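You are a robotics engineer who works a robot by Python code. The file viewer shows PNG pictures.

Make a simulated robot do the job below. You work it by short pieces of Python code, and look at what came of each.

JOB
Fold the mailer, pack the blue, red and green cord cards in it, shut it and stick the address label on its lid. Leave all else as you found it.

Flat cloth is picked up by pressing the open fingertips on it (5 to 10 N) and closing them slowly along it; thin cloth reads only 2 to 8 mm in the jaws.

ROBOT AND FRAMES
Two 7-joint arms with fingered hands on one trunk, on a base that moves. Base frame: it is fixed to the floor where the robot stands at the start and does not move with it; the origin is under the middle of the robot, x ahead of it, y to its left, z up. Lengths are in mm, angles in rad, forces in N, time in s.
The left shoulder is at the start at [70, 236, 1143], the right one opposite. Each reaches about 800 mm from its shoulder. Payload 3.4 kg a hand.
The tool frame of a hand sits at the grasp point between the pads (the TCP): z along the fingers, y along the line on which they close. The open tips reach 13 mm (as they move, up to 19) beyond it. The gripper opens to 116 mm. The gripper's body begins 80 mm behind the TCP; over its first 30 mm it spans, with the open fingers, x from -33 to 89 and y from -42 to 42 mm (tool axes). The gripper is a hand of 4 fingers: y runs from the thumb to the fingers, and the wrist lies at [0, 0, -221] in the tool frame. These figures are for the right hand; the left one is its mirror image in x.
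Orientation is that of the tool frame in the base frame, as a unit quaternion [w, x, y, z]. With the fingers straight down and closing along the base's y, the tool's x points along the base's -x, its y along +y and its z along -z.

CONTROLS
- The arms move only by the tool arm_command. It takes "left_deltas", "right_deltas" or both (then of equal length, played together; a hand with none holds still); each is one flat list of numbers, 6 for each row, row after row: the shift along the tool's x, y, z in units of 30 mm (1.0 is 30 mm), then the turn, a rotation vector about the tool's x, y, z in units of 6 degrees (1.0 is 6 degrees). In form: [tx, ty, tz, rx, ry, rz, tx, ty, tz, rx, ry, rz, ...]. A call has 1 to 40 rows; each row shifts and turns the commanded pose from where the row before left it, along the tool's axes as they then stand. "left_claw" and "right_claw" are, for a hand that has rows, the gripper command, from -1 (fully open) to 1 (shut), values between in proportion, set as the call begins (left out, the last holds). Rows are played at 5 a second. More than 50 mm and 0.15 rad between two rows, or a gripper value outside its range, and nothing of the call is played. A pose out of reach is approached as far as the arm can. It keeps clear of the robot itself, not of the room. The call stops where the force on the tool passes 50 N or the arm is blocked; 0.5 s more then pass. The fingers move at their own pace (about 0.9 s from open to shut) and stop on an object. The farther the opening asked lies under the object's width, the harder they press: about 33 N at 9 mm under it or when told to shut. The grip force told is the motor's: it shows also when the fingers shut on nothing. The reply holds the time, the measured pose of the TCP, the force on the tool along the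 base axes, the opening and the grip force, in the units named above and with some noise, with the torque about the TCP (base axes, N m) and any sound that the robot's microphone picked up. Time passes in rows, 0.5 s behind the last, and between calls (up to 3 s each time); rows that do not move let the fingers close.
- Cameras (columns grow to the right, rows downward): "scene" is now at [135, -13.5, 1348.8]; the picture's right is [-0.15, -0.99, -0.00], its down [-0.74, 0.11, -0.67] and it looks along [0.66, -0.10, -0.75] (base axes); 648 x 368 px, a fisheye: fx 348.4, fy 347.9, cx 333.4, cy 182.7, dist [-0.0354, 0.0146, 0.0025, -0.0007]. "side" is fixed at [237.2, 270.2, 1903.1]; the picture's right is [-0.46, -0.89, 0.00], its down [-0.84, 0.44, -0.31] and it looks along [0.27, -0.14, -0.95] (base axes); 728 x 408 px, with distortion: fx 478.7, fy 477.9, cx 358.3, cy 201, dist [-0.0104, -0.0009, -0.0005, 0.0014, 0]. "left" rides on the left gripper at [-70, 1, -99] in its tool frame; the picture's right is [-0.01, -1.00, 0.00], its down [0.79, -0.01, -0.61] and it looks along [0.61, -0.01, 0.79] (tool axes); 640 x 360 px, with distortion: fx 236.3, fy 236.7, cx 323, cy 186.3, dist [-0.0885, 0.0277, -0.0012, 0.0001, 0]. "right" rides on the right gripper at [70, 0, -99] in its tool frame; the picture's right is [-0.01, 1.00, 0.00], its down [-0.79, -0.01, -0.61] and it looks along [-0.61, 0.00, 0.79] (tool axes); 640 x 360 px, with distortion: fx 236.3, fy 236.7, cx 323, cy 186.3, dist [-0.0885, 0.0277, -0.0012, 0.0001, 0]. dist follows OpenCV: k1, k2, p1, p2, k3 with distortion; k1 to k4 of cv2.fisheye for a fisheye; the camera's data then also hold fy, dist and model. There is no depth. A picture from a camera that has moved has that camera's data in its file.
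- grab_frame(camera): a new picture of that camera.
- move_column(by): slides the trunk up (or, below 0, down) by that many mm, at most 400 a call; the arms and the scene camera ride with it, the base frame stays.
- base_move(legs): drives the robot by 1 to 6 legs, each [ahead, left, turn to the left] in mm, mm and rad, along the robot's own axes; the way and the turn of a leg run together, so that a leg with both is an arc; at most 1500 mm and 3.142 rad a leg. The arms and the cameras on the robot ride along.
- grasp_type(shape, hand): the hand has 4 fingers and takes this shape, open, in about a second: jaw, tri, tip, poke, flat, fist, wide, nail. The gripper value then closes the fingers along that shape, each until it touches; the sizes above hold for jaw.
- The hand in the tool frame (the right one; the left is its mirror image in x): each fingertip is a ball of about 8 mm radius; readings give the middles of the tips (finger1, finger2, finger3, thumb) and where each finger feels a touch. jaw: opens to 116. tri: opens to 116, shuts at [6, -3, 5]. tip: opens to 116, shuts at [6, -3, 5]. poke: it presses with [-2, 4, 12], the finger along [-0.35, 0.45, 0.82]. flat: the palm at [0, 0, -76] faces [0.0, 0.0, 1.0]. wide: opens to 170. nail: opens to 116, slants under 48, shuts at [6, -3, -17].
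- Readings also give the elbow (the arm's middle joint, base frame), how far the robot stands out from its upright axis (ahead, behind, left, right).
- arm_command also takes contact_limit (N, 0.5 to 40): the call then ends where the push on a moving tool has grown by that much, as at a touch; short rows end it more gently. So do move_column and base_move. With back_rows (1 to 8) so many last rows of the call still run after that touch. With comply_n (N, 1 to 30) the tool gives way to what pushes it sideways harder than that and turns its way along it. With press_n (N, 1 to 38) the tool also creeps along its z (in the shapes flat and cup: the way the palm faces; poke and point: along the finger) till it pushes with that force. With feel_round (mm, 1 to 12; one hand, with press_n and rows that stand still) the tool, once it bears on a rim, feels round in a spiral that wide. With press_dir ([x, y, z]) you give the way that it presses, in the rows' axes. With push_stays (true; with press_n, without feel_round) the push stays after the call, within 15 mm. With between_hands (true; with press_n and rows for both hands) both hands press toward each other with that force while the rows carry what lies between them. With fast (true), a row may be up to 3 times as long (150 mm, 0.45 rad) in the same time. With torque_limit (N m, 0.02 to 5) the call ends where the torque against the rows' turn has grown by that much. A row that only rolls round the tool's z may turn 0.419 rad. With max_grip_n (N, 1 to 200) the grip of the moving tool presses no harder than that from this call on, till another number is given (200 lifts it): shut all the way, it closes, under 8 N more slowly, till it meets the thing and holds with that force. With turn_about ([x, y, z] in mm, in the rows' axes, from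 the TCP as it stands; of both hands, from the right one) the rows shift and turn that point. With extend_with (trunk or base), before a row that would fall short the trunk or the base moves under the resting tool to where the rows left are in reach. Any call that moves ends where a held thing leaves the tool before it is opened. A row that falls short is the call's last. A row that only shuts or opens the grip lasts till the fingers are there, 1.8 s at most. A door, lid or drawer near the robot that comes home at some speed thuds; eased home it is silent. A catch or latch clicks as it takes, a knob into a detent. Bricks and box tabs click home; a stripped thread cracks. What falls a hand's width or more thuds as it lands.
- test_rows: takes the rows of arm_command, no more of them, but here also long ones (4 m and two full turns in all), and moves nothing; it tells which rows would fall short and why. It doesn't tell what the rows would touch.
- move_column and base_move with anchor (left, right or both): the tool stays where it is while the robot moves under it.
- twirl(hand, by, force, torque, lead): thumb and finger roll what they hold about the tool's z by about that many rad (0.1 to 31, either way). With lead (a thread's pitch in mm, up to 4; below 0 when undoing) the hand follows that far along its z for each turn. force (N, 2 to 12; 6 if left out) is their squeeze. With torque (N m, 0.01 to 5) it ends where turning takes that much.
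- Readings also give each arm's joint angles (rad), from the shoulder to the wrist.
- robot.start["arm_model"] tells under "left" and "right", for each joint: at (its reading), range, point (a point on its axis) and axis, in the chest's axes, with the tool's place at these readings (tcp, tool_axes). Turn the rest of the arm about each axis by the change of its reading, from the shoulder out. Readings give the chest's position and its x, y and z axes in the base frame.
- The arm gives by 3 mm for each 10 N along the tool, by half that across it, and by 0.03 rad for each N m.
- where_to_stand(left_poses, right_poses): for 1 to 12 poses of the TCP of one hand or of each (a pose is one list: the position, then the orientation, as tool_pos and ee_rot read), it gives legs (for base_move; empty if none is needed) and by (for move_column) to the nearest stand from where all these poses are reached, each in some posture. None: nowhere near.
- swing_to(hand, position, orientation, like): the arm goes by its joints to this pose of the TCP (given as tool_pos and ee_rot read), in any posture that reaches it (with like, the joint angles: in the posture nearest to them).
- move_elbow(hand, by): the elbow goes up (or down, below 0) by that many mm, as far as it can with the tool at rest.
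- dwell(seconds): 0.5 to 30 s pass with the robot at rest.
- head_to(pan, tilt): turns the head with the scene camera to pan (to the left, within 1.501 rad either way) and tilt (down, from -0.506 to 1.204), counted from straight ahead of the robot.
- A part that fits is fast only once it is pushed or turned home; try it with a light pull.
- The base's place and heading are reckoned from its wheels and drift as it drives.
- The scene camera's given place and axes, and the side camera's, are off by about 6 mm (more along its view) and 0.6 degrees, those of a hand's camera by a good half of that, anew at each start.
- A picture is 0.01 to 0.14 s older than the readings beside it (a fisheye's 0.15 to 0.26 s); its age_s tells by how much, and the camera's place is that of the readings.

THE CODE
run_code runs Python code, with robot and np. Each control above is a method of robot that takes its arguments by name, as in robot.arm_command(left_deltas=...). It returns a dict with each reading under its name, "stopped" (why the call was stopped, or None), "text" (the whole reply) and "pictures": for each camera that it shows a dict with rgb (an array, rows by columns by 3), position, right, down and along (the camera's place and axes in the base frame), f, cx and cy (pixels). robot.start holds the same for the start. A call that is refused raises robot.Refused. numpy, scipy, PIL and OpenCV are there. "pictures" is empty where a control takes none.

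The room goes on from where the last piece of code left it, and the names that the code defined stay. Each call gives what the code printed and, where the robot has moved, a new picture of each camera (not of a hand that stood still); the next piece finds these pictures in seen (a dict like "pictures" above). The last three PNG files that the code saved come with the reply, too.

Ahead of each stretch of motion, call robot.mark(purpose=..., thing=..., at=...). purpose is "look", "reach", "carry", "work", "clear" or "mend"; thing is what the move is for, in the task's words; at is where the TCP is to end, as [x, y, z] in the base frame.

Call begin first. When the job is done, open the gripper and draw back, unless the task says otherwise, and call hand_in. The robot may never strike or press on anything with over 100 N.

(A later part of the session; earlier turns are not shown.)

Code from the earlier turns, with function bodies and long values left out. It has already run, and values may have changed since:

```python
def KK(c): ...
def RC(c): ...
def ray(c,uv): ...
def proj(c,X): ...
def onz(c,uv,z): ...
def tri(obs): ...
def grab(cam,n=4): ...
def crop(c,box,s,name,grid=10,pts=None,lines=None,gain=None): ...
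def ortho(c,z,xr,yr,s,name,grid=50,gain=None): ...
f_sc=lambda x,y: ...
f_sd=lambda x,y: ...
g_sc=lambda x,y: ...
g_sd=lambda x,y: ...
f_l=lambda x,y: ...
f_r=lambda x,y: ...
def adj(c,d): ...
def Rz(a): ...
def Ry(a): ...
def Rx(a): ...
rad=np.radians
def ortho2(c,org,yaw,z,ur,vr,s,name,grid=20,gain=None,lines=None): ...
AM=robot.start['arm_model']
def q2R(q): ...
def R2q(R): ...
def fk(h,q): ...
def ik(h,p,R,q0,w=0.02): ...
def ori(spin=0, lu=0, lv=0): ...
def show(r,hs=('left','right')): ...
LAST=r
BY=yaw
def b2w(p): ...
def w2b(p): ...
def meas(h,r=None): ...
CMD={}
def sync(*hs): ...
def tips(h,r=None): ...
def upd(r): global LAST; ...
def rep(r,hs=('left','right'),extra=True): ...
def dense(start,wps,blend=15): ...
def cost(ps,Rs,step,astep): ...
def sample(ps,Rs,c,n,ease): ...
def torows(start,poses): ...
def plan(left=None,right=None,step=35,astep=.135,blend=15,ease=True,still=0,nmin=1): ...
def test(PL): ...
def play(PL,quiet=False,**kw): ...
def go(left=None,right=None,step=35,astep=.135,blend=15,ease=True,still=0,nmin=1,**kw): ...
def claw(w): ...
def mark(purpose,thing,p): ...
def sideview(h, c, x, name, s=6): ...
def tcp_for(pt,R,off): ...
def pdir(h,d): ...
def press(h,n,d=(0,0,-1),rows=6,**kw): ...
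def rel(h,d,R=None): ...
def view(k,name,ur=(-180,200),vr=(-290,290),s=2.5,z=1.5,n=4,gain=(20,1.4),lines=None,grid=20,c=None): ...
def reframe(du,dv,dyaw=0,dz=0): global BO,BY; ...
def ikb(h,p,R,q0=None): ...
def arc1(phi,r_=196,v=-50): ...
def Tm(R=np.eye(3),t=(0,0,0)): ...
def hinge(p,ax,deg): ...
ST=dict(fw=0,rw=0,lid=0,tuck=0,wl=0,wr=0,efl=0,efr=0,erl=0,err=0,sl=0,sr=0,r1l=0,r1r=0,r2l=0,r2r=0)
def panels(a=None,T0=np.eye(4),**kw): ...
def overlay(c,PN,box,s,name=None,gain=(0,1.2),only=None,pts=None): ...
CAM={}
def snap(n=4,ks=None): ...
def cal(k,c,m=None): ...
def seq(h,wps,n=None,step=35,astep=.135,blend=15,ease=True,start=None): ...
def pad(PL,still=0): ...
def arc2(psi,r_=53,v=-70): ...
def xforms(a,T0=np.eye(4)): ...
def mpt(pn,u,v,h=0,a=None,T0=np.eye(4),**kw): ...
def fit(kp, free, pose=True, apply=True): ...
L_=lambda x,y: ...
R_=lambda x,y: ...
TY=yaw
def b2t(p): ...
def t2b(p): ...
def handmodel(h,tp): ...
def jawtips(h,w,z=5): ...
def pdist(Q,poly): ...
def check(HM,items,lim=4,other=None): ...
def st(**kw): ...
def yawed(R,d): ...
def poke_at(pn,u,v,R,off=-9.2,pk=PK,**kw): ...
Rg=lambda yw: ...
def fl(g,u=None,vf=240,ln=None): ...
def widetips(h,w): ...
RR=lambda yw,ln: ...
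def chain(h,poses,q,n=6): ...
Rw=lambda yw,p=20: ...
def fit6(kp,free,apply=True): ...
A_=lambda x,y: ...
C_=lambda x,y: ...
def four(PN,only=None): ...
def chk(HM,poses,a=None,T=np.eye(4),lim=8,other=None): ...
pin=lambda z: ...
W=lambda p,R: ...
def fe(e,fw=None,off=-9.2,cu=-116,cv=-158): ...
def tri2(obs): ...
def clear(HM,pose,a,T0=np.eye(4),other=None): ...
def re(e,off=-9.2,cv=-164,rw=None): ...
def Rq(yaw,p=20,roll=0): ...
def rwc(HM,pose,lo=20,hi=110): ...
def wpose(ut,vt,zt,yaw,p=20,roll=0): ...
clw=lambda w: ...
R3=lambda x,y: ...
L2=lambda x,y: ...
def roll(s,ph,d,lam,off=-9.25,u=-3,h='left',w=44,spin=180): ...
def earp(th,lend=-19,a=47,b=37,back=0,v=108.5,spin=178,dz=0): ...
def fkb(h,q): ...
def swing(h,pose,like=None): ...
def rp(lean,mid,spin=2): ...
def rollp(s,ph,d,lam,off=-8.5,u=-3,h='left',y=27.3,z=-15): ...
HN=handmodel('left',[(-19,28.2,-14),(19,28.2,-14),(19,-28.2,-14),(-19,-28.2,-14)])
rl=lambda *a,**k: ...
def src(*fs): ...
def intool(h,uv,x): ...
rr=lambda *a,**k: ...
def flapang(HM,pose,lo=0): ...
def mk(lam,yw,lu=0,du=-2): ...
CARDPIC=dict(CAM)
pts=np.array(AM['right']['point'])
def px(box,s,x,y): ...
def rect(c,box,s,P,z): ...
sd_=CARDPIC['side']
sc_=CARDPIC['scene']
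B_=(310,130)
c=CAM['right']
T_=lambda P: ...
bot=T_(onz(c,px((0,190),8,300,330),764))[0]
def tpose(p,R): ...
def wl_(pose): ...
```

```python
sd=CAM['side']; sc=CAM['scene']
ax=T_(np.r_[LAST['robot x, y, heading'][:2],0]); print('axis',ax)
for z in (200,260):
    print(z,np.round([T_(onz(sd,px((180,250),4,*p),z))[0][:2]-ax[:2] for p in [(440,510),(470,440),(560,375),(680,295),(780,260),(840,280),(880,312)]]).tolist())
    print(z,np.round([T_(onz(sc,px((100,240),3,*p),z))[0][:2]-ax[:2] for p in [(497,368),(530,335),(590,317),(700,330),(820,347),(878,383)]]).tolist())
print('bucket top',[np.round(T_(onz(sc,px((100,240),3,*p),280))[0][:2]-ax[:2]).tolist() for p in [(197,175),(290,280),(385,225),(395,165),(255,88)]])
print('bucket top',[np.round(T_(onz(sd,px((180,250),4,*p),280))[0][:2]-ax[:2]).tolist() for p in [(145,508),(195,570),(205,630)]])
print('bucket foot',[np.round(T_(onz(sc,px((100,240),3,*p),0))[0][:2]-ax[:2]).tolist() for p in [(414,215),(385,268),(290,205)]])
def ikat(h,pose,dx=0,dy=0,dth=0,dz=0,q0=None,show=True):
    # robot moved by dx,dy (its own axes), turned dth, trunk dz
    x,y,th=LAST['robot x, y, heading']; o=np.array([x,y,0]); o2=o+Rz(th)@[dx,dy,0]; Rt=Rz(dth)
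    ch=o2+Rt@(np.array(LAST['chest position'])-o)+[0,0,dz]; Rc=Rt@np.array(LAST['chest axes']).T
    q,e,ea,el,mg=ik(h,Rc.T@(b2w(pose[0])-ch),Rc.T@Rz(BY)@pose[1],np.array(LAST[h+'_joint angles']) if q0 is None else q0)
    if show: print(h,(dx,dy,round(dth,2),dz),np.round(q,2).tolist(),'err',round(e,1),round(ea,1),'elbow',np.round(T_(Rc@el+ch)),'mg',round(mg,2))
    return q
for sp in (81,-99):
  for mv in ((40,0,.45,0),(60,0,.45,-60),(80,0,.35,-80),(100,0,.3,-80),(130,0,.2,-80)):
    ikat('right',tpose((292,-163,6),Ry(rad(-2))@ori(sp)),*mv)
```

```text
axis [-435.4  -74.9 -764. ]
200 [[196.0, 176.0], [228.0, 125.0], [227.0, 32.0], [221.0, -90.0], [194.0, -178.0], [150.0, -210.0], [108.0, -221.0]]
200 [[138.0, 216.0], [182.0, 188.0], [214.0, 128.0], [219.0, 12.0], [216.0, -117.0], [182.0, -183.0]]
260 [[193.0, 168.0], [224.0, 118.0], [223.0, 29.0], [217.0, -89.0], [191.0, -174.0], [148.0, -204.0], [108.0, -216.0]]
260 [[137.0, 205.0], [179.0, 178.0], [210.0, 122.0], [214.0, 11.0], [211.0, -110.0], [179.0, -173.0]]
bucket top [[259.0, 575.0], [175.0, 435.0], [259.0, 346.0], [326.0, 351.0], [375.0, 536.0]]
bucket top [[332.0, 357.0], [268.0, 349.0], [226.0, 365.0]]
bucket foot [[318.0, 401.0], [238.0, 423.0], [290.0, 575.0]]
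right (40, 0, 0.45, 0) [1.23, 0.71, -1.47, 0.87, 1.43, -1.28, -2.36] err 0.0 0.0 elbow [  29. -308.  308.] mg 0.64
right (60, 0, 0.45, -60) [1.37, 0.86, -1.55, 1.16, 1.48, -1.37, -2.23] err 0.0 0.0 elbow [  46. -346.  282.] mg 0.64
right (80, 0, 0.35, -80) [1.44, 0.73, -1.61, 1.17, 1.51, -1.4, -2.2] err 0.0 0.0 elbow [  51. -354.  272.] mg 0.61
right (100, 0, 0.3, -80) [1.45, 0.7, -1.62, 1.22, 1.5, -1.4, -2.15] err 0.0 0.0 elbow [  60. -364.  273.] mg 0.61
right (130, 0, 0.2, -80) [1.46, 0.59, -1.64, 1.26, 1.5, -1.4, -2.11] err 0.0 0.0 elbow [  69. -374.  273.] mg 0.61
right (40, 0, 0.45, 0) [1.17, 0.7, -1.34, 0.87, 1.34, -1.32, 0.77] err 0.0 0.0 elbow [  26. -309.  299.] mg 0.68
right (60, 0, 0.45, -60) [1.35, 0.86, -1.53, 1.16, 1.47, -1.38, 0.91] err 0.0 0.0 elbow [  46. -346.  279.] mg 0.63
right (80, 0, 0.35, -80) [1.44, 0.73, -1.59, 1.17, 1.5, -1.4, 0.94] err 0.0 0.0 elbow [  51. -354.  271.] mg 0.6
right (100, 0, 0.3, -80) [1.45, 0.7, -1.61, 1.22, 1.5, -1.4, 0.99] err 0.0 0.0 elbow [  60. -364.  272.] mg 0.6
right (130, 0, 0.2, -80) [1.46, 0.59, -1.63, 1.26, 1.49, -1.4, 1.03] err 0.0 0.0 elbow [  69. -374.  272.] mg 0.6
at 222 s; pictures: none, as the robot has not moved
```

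```python
sync('left','right')
print('box now',b2t((0,0,0)),np.degrees(BY-TY),tips('left').mean(0),tips('right').mean(0))
o=t2b((-42,60,0)); dy=-np.degrees(BY-TY); Rr_=Rz(rad(dy)); print(o,dy)
def moved(pose,f,dz): 
    R=Rz(rad(dy*f)); return (R@pose[0]+o*f*[1,1,0]+[0,0,dz],R@pose[1])
fs=[0,.03,.14,.32,.53,.73,.89,.98,1,1]
zl=[6,9.5,10.5,10.5,10.5,10.5,10.5,10,8,6]; zr=[1,3,4,4,4,4,4,3.5,1.5,0]
PL={'left':[moved(CMD['left'],f,z) for f,z in zip(fs,zl)],'right':[moved(CMD['right'],f,z) for f,z in zip(fs,zr)]}
r=test(PL)
if 'every row' in r['text']:
    mark('carry','mailer: set it square and wholly on the table',PL['right'][-1][0])
    r=play(PL,max_grip_n=28); reframe(o[0],o[1],dy); sync('left','right')
    mark('work','mailer: hold it down by its right wall',CMD['right'][0])
    r=press('right',20,rows=3,push_stays=True); rep(r,('left',),False)
    print(tips('left'),tips('right'))
    snap(2); four(panels())
```

```text
box now [-90.6  48.4   0. ] -11.431313146486552 [  1.8 107.   11.3] [   0.8 -106.2   23.9]
[45.3 21.   0. ] 11.431313146486552
10 rows; every row is in reach
left fingertips at the last pose, as now bent (base frame): [[462.0, 597.0, 771.0], [499.0, 603.0, 771.0], [496.0, 623.0, 773.0], [459.0, 617.0, 773.0]]
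right fingertips at the last pose, as now bent (base frame): [[490.0, 404.0, 788.0], [527.0, 409.0, 789.0], [531.0, 388.0, 789.0], [493.0, 381.0, 790.0]]
t 224.5 stopped: None
  left p [ 23.1 131.2  -9.6] cmd-p [ 2.1 -0.5  5. ] ang 0.4 F [-1.1 -1.  12.2] w 10.2 g 27.8 q [0.94, 0.97, -1.42, 1.99, -2.16, 1.56, 2.63]
  right p [ 67.5 -85.    5.5] cmd-p [-0.3  1.3 -2.3] ang 0.4 F [-0.2  3.7 -0.5] w 10.5 g 27.6 q [0.59, -0.0, -1.0, 1.56, 0.48, -1.91, -0.52]
   | left_touch: [[-18.6, 4.7, -17.4], [18.2, 4.5, -17.8], [19.1, -5.1, -20.8], [-18.7, -4.6, -21.0]]
   | right_touch: [[18.7, 3.6, -21.0], [-18.6, 4.0, -21.7], [-19.3, -5.6, -21.4], [18.7, -5.6, -21.1]]
   | left joints allow a turn about the tool's z of: [5.76, -0.349]
   | right joints allow a turn about the tool's z of: [1.047, -2.793]
t 225.3 stopped: None
  right p [   1.8 -108.4    1.5] cmd-p [-1.1  0.2  4. ] ang 0.2 F [ 0.8  0.8 22. ] w 10.8 g 27.6 q [0.59, -0.0, -1.0, 1.54, 0.48, -1.89, -0.52]
   | left_mean force: [0.21, -0.4, 11.17]
   | left_touch: [[-19.1, 4.7, -18.2], [17.7, 5.2, -17.7], [18.4, -5.6, -21.3], [-18.9, -4.8, -21.0]]
   | right_mean force: [0.67, 2.17, 9.82]
   | right_still pressing with: 20
   | right_touch: [[19.1, 3.3, -23.2], [-19.2, 4.2, -22.6], [-19.4, -5.2, -21.1], [19.1, -6.5, -21.0]]
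   | right joints allow a turn about the tool's z of: [1.047, -2.793]
t 225.3 stopped: None
  left p [  0.  112.4  -9.6] cmd-p [0.  0.1 0. ] ang 0.2 F [ 1.7  0.1 11.1] w 10.2 g 28.3 q [0.94, 0.97, -1.42, 1.98, -2.16, 1.55, 2.62]
[[-19.7  97.1  10.4]
 [ 19.3  98.4  11.1]
 [ 19.6 117.   12.2]
 [-19.  117.9  11.8]] [[ -16.9  -99.5   23.3]
 [  20.6  -99.2   22.9]
 [  21.4 -118.1   22.8]
 [ -17.6 -117.8   23.1]]
at 225 s; pictures: scene, right, left, side, a.png, b.png, c.png
```

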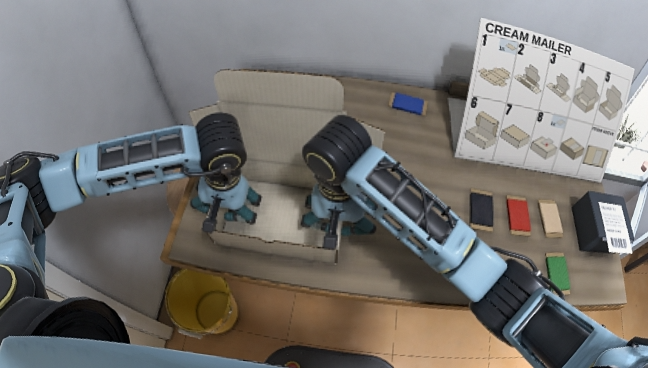

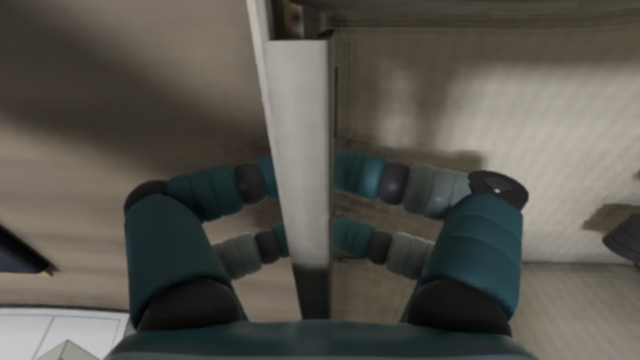

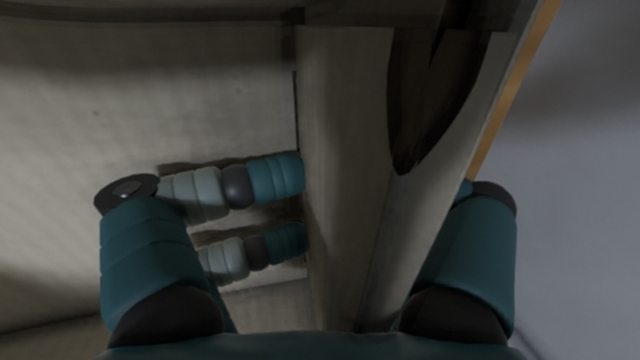

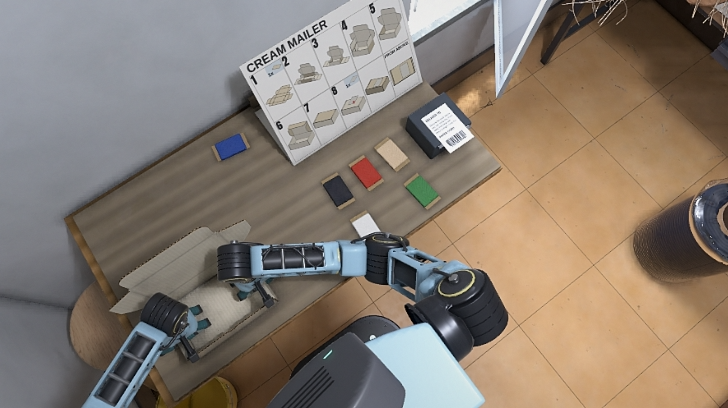

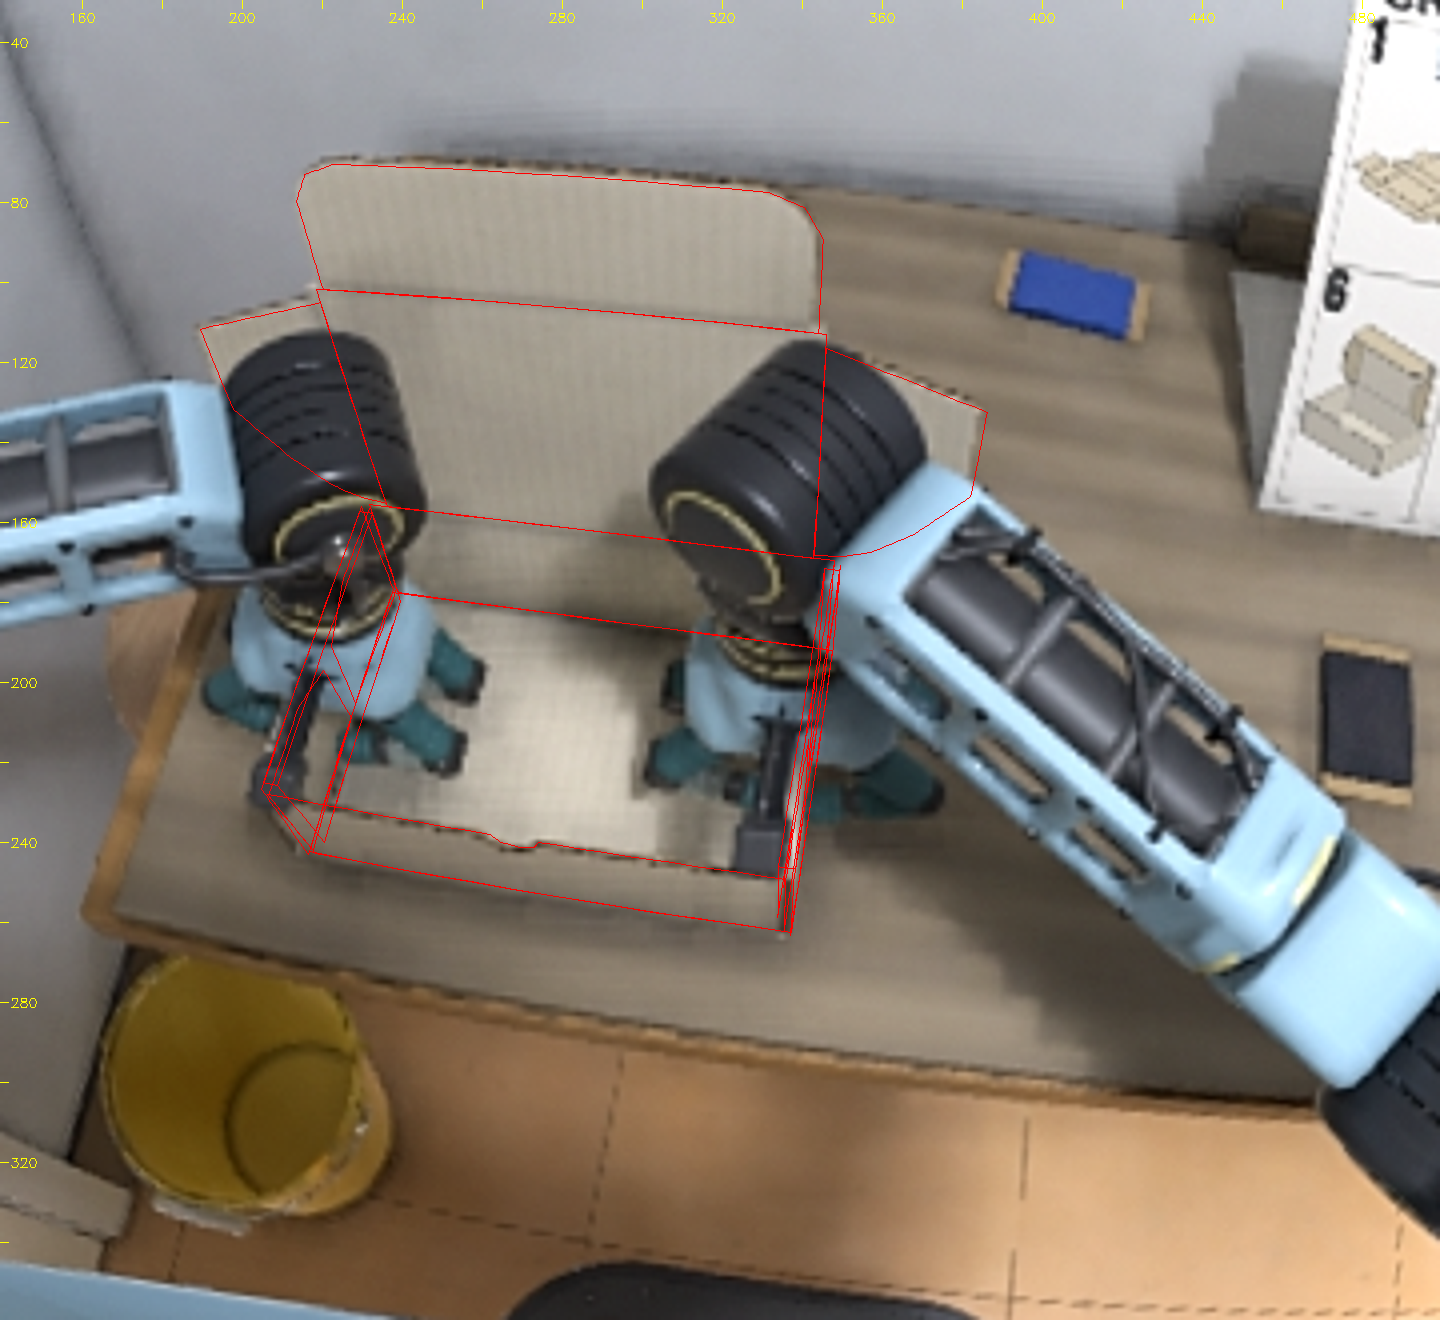

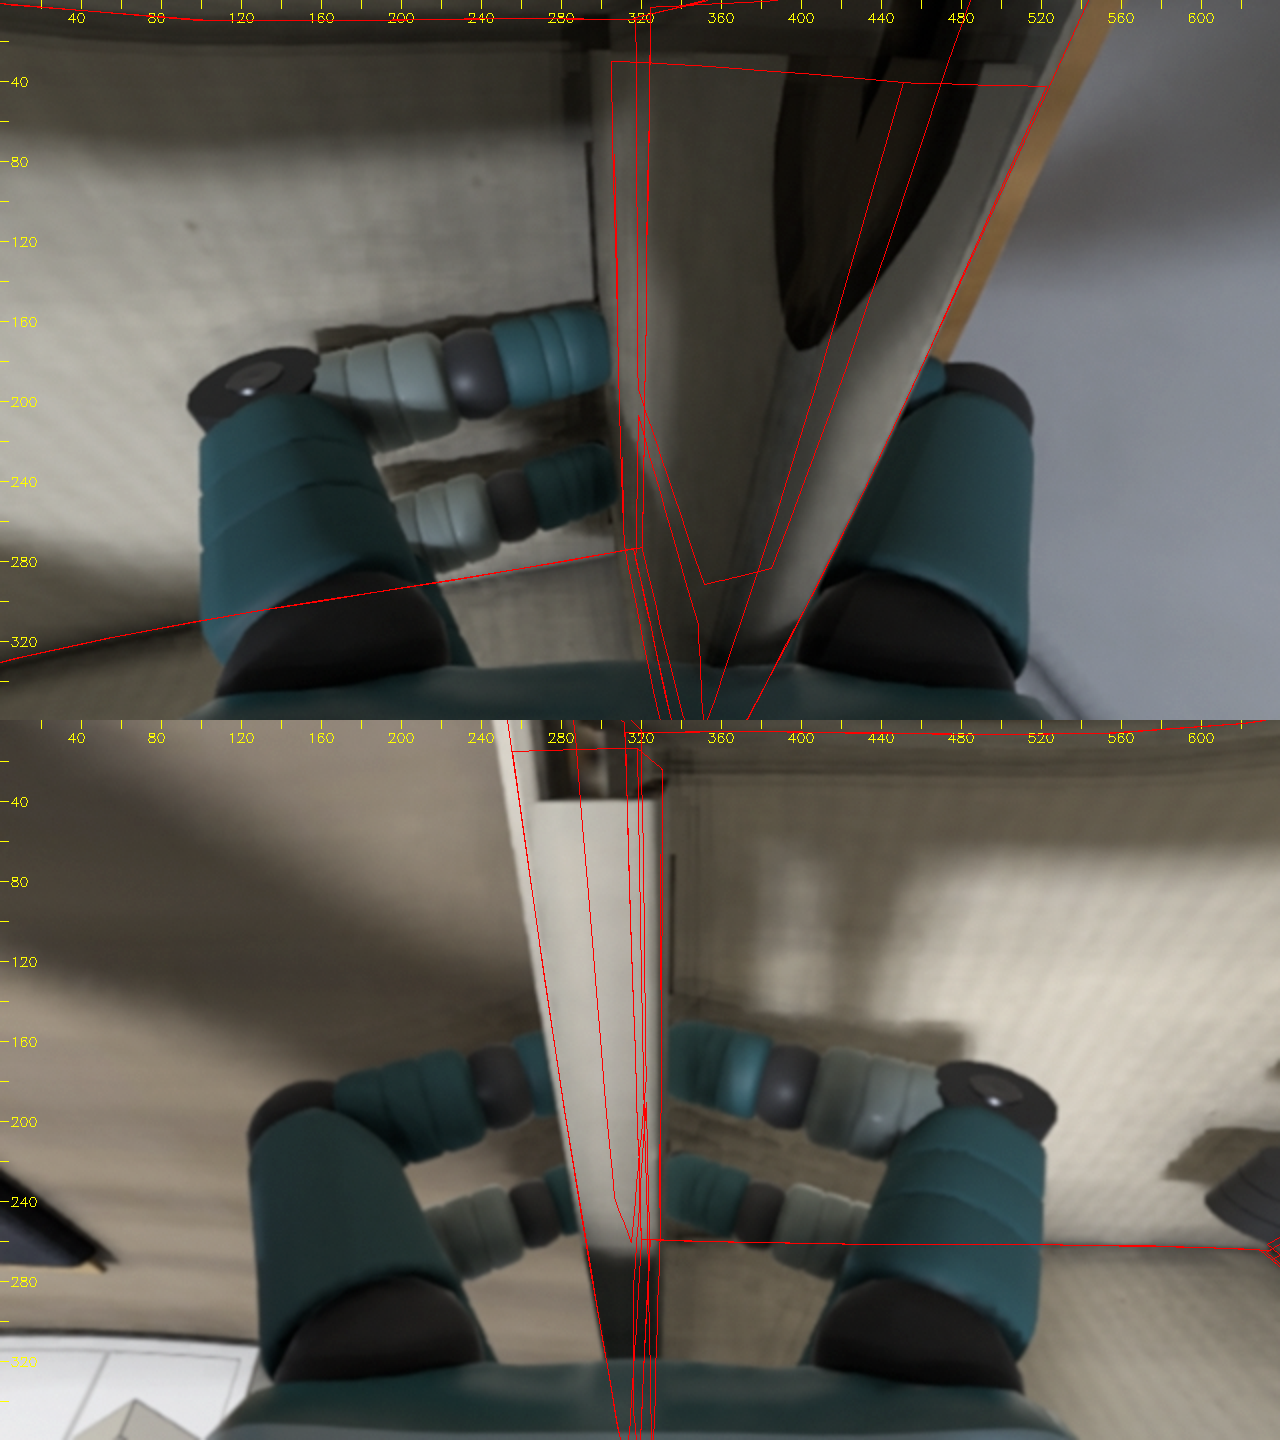

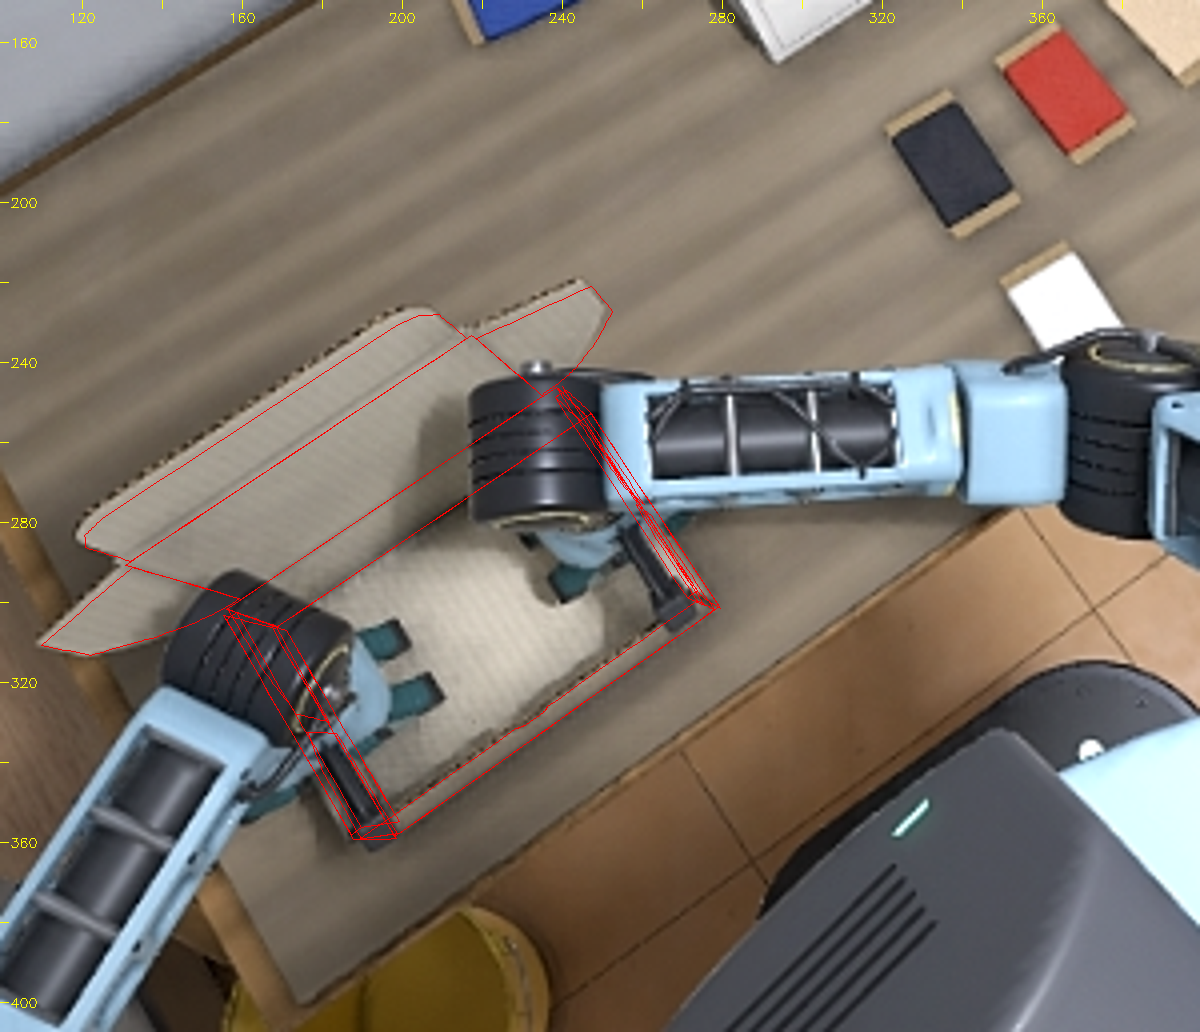

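```python
reframe(0.8,0,0); ST.update(rw=87.5,lid=1.5,wr=1,wl=0)
CMD['left']=(meas('left')[0]+[0,0,-4],meas('left')[1])
HLo=handmodel('left',[(-19,66,5),(19,66,5),(19,-66,5),(-19,-66,5)]); HRo=handmodel('right',[(19,66,5),(-19,66,5),(-19,-66,5),(19,-66,5)])
def wingp(h,al,d,yaw,lam=40,r=60,off=-9.25,**kw):
    n=h[0]; sg=1 if n=='l' else -1
    R=yawed(ori(180 if n=='l' else 0,0,sg*lam),sg*yaw)
    P=mpt('w'+n,140.5+r,sg*(98.5+d),off,**{'w'+n:al},**kw)
    T=np.array([(x,y,5) for x in(19,-19) for y in (66,-66)]); Wd=T@R.T
    i=np.argmax(Wd[:,2]*0.1+(T@(Rz(-sg*rad(yaw))@R).T)[:,0])
    return (P-Wd[i],R),st(**{'w'+n:al},**kw),P
WL=[(0,50,-20),(20,51,-15),(45,51,-7),(70,50,1),(95,48,9),(120,46,16),(140,46,21),(160,48,25),(178,50,28)]
OR=(handmodel('right',LAST['right_fingertips']),meas('right'))
for a in WL:
    ps,A,P=wingp('left',*a); print(a,'TCP',ps[0],'tip',P); chk(HLo,[ps],a=A,lim=9,other=OR)
pre=wingp('left',0,82,-20,off=-17)[0]; pre2=wingp('left',0,52,-20,off=-14)[0]
outl=[((0,112,8),ori(180,0,-10)),((-2,112,50),ori(180,0,-3)),((-4,120,88),ori(179,0,10)),((0,185,100),yawed(ori(180,0,28),-6)),(pre[0]+[-32,12,6],yawed(ori(180,0,38),-16)),pre,pre2]
So=seq('left',outl,step=32,blend=12); print(len(So)); chk(HLo,So[2:],lim=12,other=OR); chk(HN,So[1:6],lim=12,other=OR)
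Sw=seq('left',[wingp('left',*a)[0] for a in WL],start=So[-1],step=19,blend=3)
r=test({'left':So+Sw})
q=chain('left',[('o%d'%i,p) for i,p in enumerate(outl)]+[(str(a),wingp('left',*a)[0]) for a in WL],np.array(LAST['left_joint angles']))
```

```text
(0, 50, -20) TCP [ 85.3 205.5  91.2] tip [ 84.8 148.5 129.8]
  f1t-wl 0@0; f1m-wl 4@0
(20, 51, -15) TCP [ 62.4 206.4  91.5] tip [ 66.8 149.6 130.1]
  f1t-wl 0@0; f1m-wl 7@0
(45, 51, -7) TCP [ 33.7 196.8  91.8] tip [ 46.  141.1 130.4]
  f1t-wl 0@0
(70, 50, 1) TCP [ 11.8 177.7  92.1] tip [ 31.7 124.3 130.7]
  f1t-wl 0@0
(95, 48, 9) TCP [ -0.2 153.7  92.2] tip [ 26.9 103.5 130.8]
  f1t-wl 0@0
(120, 46, 16) TCP [ -2.  130.   92.1] tip [ 31.1  83.5 130.7]
  f1t-wl 0@0
(140, 46, 21) TCP [  1.9 112.6  92. ] tip [ 38.9  69.2 130.6]
  f1t-wl 0@0
(160, 48, 25) TCP [10.5 97.3 91.8] tip [ 50.5  56.6 130.4]
  f1t-wl 0@0
(178, 50, 28) TCP [22.5 87.4 91.5] tip [ 64.6  48.9 130.1]
  f1t-wl 0@0; f3t-sl 1@0; f1t-lid 2@0; f3t-efl 4@0; f3m-sl 6@0; f1m-wl 6@0; f3t-r2l 7@0; f1m-lid 7@0; f3m-r1l 8@0; f3m-efl 9@0
12
  f1t-wl 5@9; f1m-wl 9@9; f0t-wl 12@9
  f0t-r2l 9@1; f0t-r1l 9@1; f1t-r2l 9@1; f1t-r1l 9@1
24 rows; every row is in reach
left fingertips at the last pose, as now bent (base frame): [[486.0, 587.0, 878.0], [517.0, 609.0, 878.0], [510.0, 620.0, 864.0], [479.0, 597.0, 864.0]]
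o0 [0.97, 1.0, -1.39, 2.0, -2.09, 1.56, 2.59] err 0.0 0.0 elbow [-179.3  312.7  286.2] margin 0.41
o1 [1.02, 1.12, -1.32, 2.09, -1.93, 1.52, 2.54] err 0.0 0.0 elbow [-196.4  331.9  310.1] margin 0.43
o2 [1.05, 1.31, -1.25, 2.11, -1.65, 1.36, 2.33] err 0.0 0.0 elbow [-234.4  355.4  338.6] margin 0.4
o3 [1.0, 1.48, -1.23, 1.85, -1.19, 1.27, 1.71] err 0.0 0.0 elbow [-276.   368.9  360.1] margin 0.67
o4 [1.13, 1.16, -1.28, 1.12, -1.06, 1.63, 1.2] err 0.0 0.0 elbow [-197.6  337.4  328.9] margin 0.38
o5 [1.31, 0.94, -1.55, 0.81, -0.94, 1.68, 1.04] err 0.0 0.0 elbow [-146.5  302.8  332.8] margin 0.33
o6 [1.38, 0.99, -1.69, 0.98, -0.86, 1.57, 1.12] err 0.0 0.0 elbow [-153.   310.5  343.6] margin 0.43
(0, 50, -20) [1.4, 1.01, -1.73, 1.02, -0.84, 1.55, 1.13] err 0.0 0.0 elbow [-157.2  314.5  347.3] margin 0.46
(20, 51, -15) [1.39, 1.16, -1.71, 1.23, -0.85, 1.45, 1.23] err 0.0 0.0 elbow [-191.8  338.   351.8] margin 0.56
(45, 51, -7) [1.34, 1.35, -1.67, 1.5, -0.87, 1.3, 1.4] err 0.0 0.0 elbow [-237.7  358.8  356.8] margin 0.71
(70, 50, 1) [1.28, 1.48, -1.63, 1.73, -0.91, 1.14, 1.57] err 0.0 0.0 elbow [-274.   368.8  363. ] margin 0.78
(95, 48, 9) [1.23, 1.57, -1.6, 1.92, -0.97, 0.97, 1.75] err 0.0 0.0 elbow [-297.   372.4  368.9] margin 0.59
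(120, 46, 16) [1.18, 1.6, -1.58, 2.05, -1.06, 0.82, 1.95] err 0.0 0.0 elbow [-305.   373.2  371.4] margin 0.47
(140, 46, 21) [1.14, 1.6, -1.55, 2.12, -1.17, 0.73, 2.14] err 0.0 0.0 elbow [-303.5  373.1  370.8] margin 0.4
(160, 48, 25) [1.11, 1.56, -1.52, 2.15, -1.29, 0.67, 2.32] err 0.0 0.0 elbow [-295.5  372.2  367.1] margin 0.36
(178, 50, 28) [1.11, 1.52, -1.51, 2.15, -1.38, 0.65, 2.47] err 0.0 0.0 elbow [-285.   370.6  362. ] margin 0.36
at 225 s; pictures: scene, side
```

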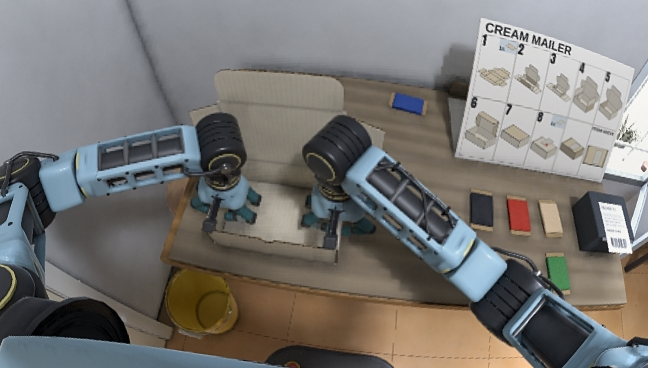

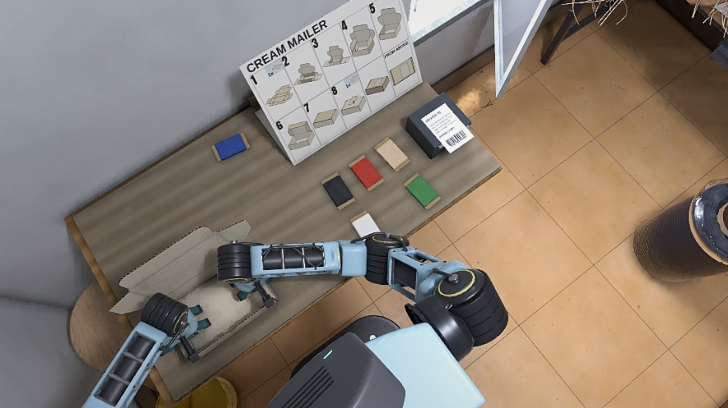

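```python
WL=[(0,50,-20),(20,51,-15),(45,51,-7),(70,50,1),(95,48,9,39),(120,46,16,37),(140,46,21,35),(160,48,25,33),(178,50,28,32)]
for a in WL[-3:]:
    ps,A,P=wingp('left',*a); chk(HLo,[ps],a=A,lim=14,other=OR)
pre=wingp('left',0,80,-20,off=-18)[0]; pre2=wingp('left',0,51,-20,off=-13)[0]
outl=[((0,112,8),ori(180,0,-10)),((-2,112,50),ori(180,0,-3)),((-4,120,88),ori(179,0,10)),((0,190,100),yawed(ori(180,0,28),-6)),(pre[0]+[-34,16,6],yawed(ori(180,0,38),-16)),pre,pre2]
L0=CMD['left']; first=[(L0[0]+[0,0,4],L0[1]),(L0[0]+[0,0,7],L0[1])]
So=first+seq('left',outl,step=30,blend=10,start=first[-1]); D=seq('left',outl,n=60,blend=10,start=first[-1]); chk(HLo,D[10:],lim=12,other=OR)
Sw=seq('left',[wingp('left',*a)[0] for a in WL],start=So[-1],step=19,blend=3)
r=test({'left':So+Sw})
if 'every row' in r['text']:
    mark('reach',"mailer: the lid's left wing",So[-1][0])
    r=play({'left':So},left_claw=-1); rep(r,('right',),False); print(tips('left'),np.array(LAST['left_fingertips']))
    snap(2); four(panels())
```

```text
f1t-wl 0@0; f1m-wl 11@0
  f1t-wl 0@0; f1m-wl 8@0
  f1t-wl 0@0; f1t-lid 2@0; f1m-wl 5@0; f1m-lid 7@0; f3t-sl 10@0; f3t-r1l 12@0; f3t-efl 13@0
  f1t-wl 4@49; f1m-wl 7@49
27 rows; every row is in reach
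left fingertips at the last pose, as now bent (base frame): [[486.0, 588.0, 887.0], [516.0, 610.0, 887.0], [508.0, 622.0, 875.0], [477.0, 600.0, 875.0]]
t 228.9 stopped: None
  left p [ 89.6 206.3  92.2] cmd-p [-0.5  0.2 -1.1] ang 0.7 F [-0.7 -0.7  0.1] w 116.1 g 0.0 q [1.06, 0.97, -1.1, 1.0, -1.18, 1.71, 1.23]
   | right_still pressing with: 20
   | right_touch: [[19.2, 4.1, -21.7], [-18.8, 4.5, -22.7], [-18.8, -5.4, -20.8], [19.2, -6.0, -20.8]]
   | left joints allow a turn about the tool's z of: [4.189, -1.745]
t 228.9 stopped: None
  right p [   1.1 -108.6    1.2] cmd-p [-0.1  0.2  0.3] ang 0.1 F [-1.6  0.3 21.6] w 10.9 g 28.1 q [0.59, 0.0, -1.0, 1.55, 0.48, -1.89, -0.52]
[[ 53.6 161.6 131.4]
 [ 89.  149.1 130.3]
 [123.4 243.9  46.1]
 [ 87.3 257.4  46.8]] [[-19.1  66.6   4.8]
 [ 18.5  66.    5.1]
 [ 19.5 -65.4   5.3]
 [-19.  -65.5   4.8]]
at 229 s; pictures: scene, left, side, a.png, b.png, c.png
```

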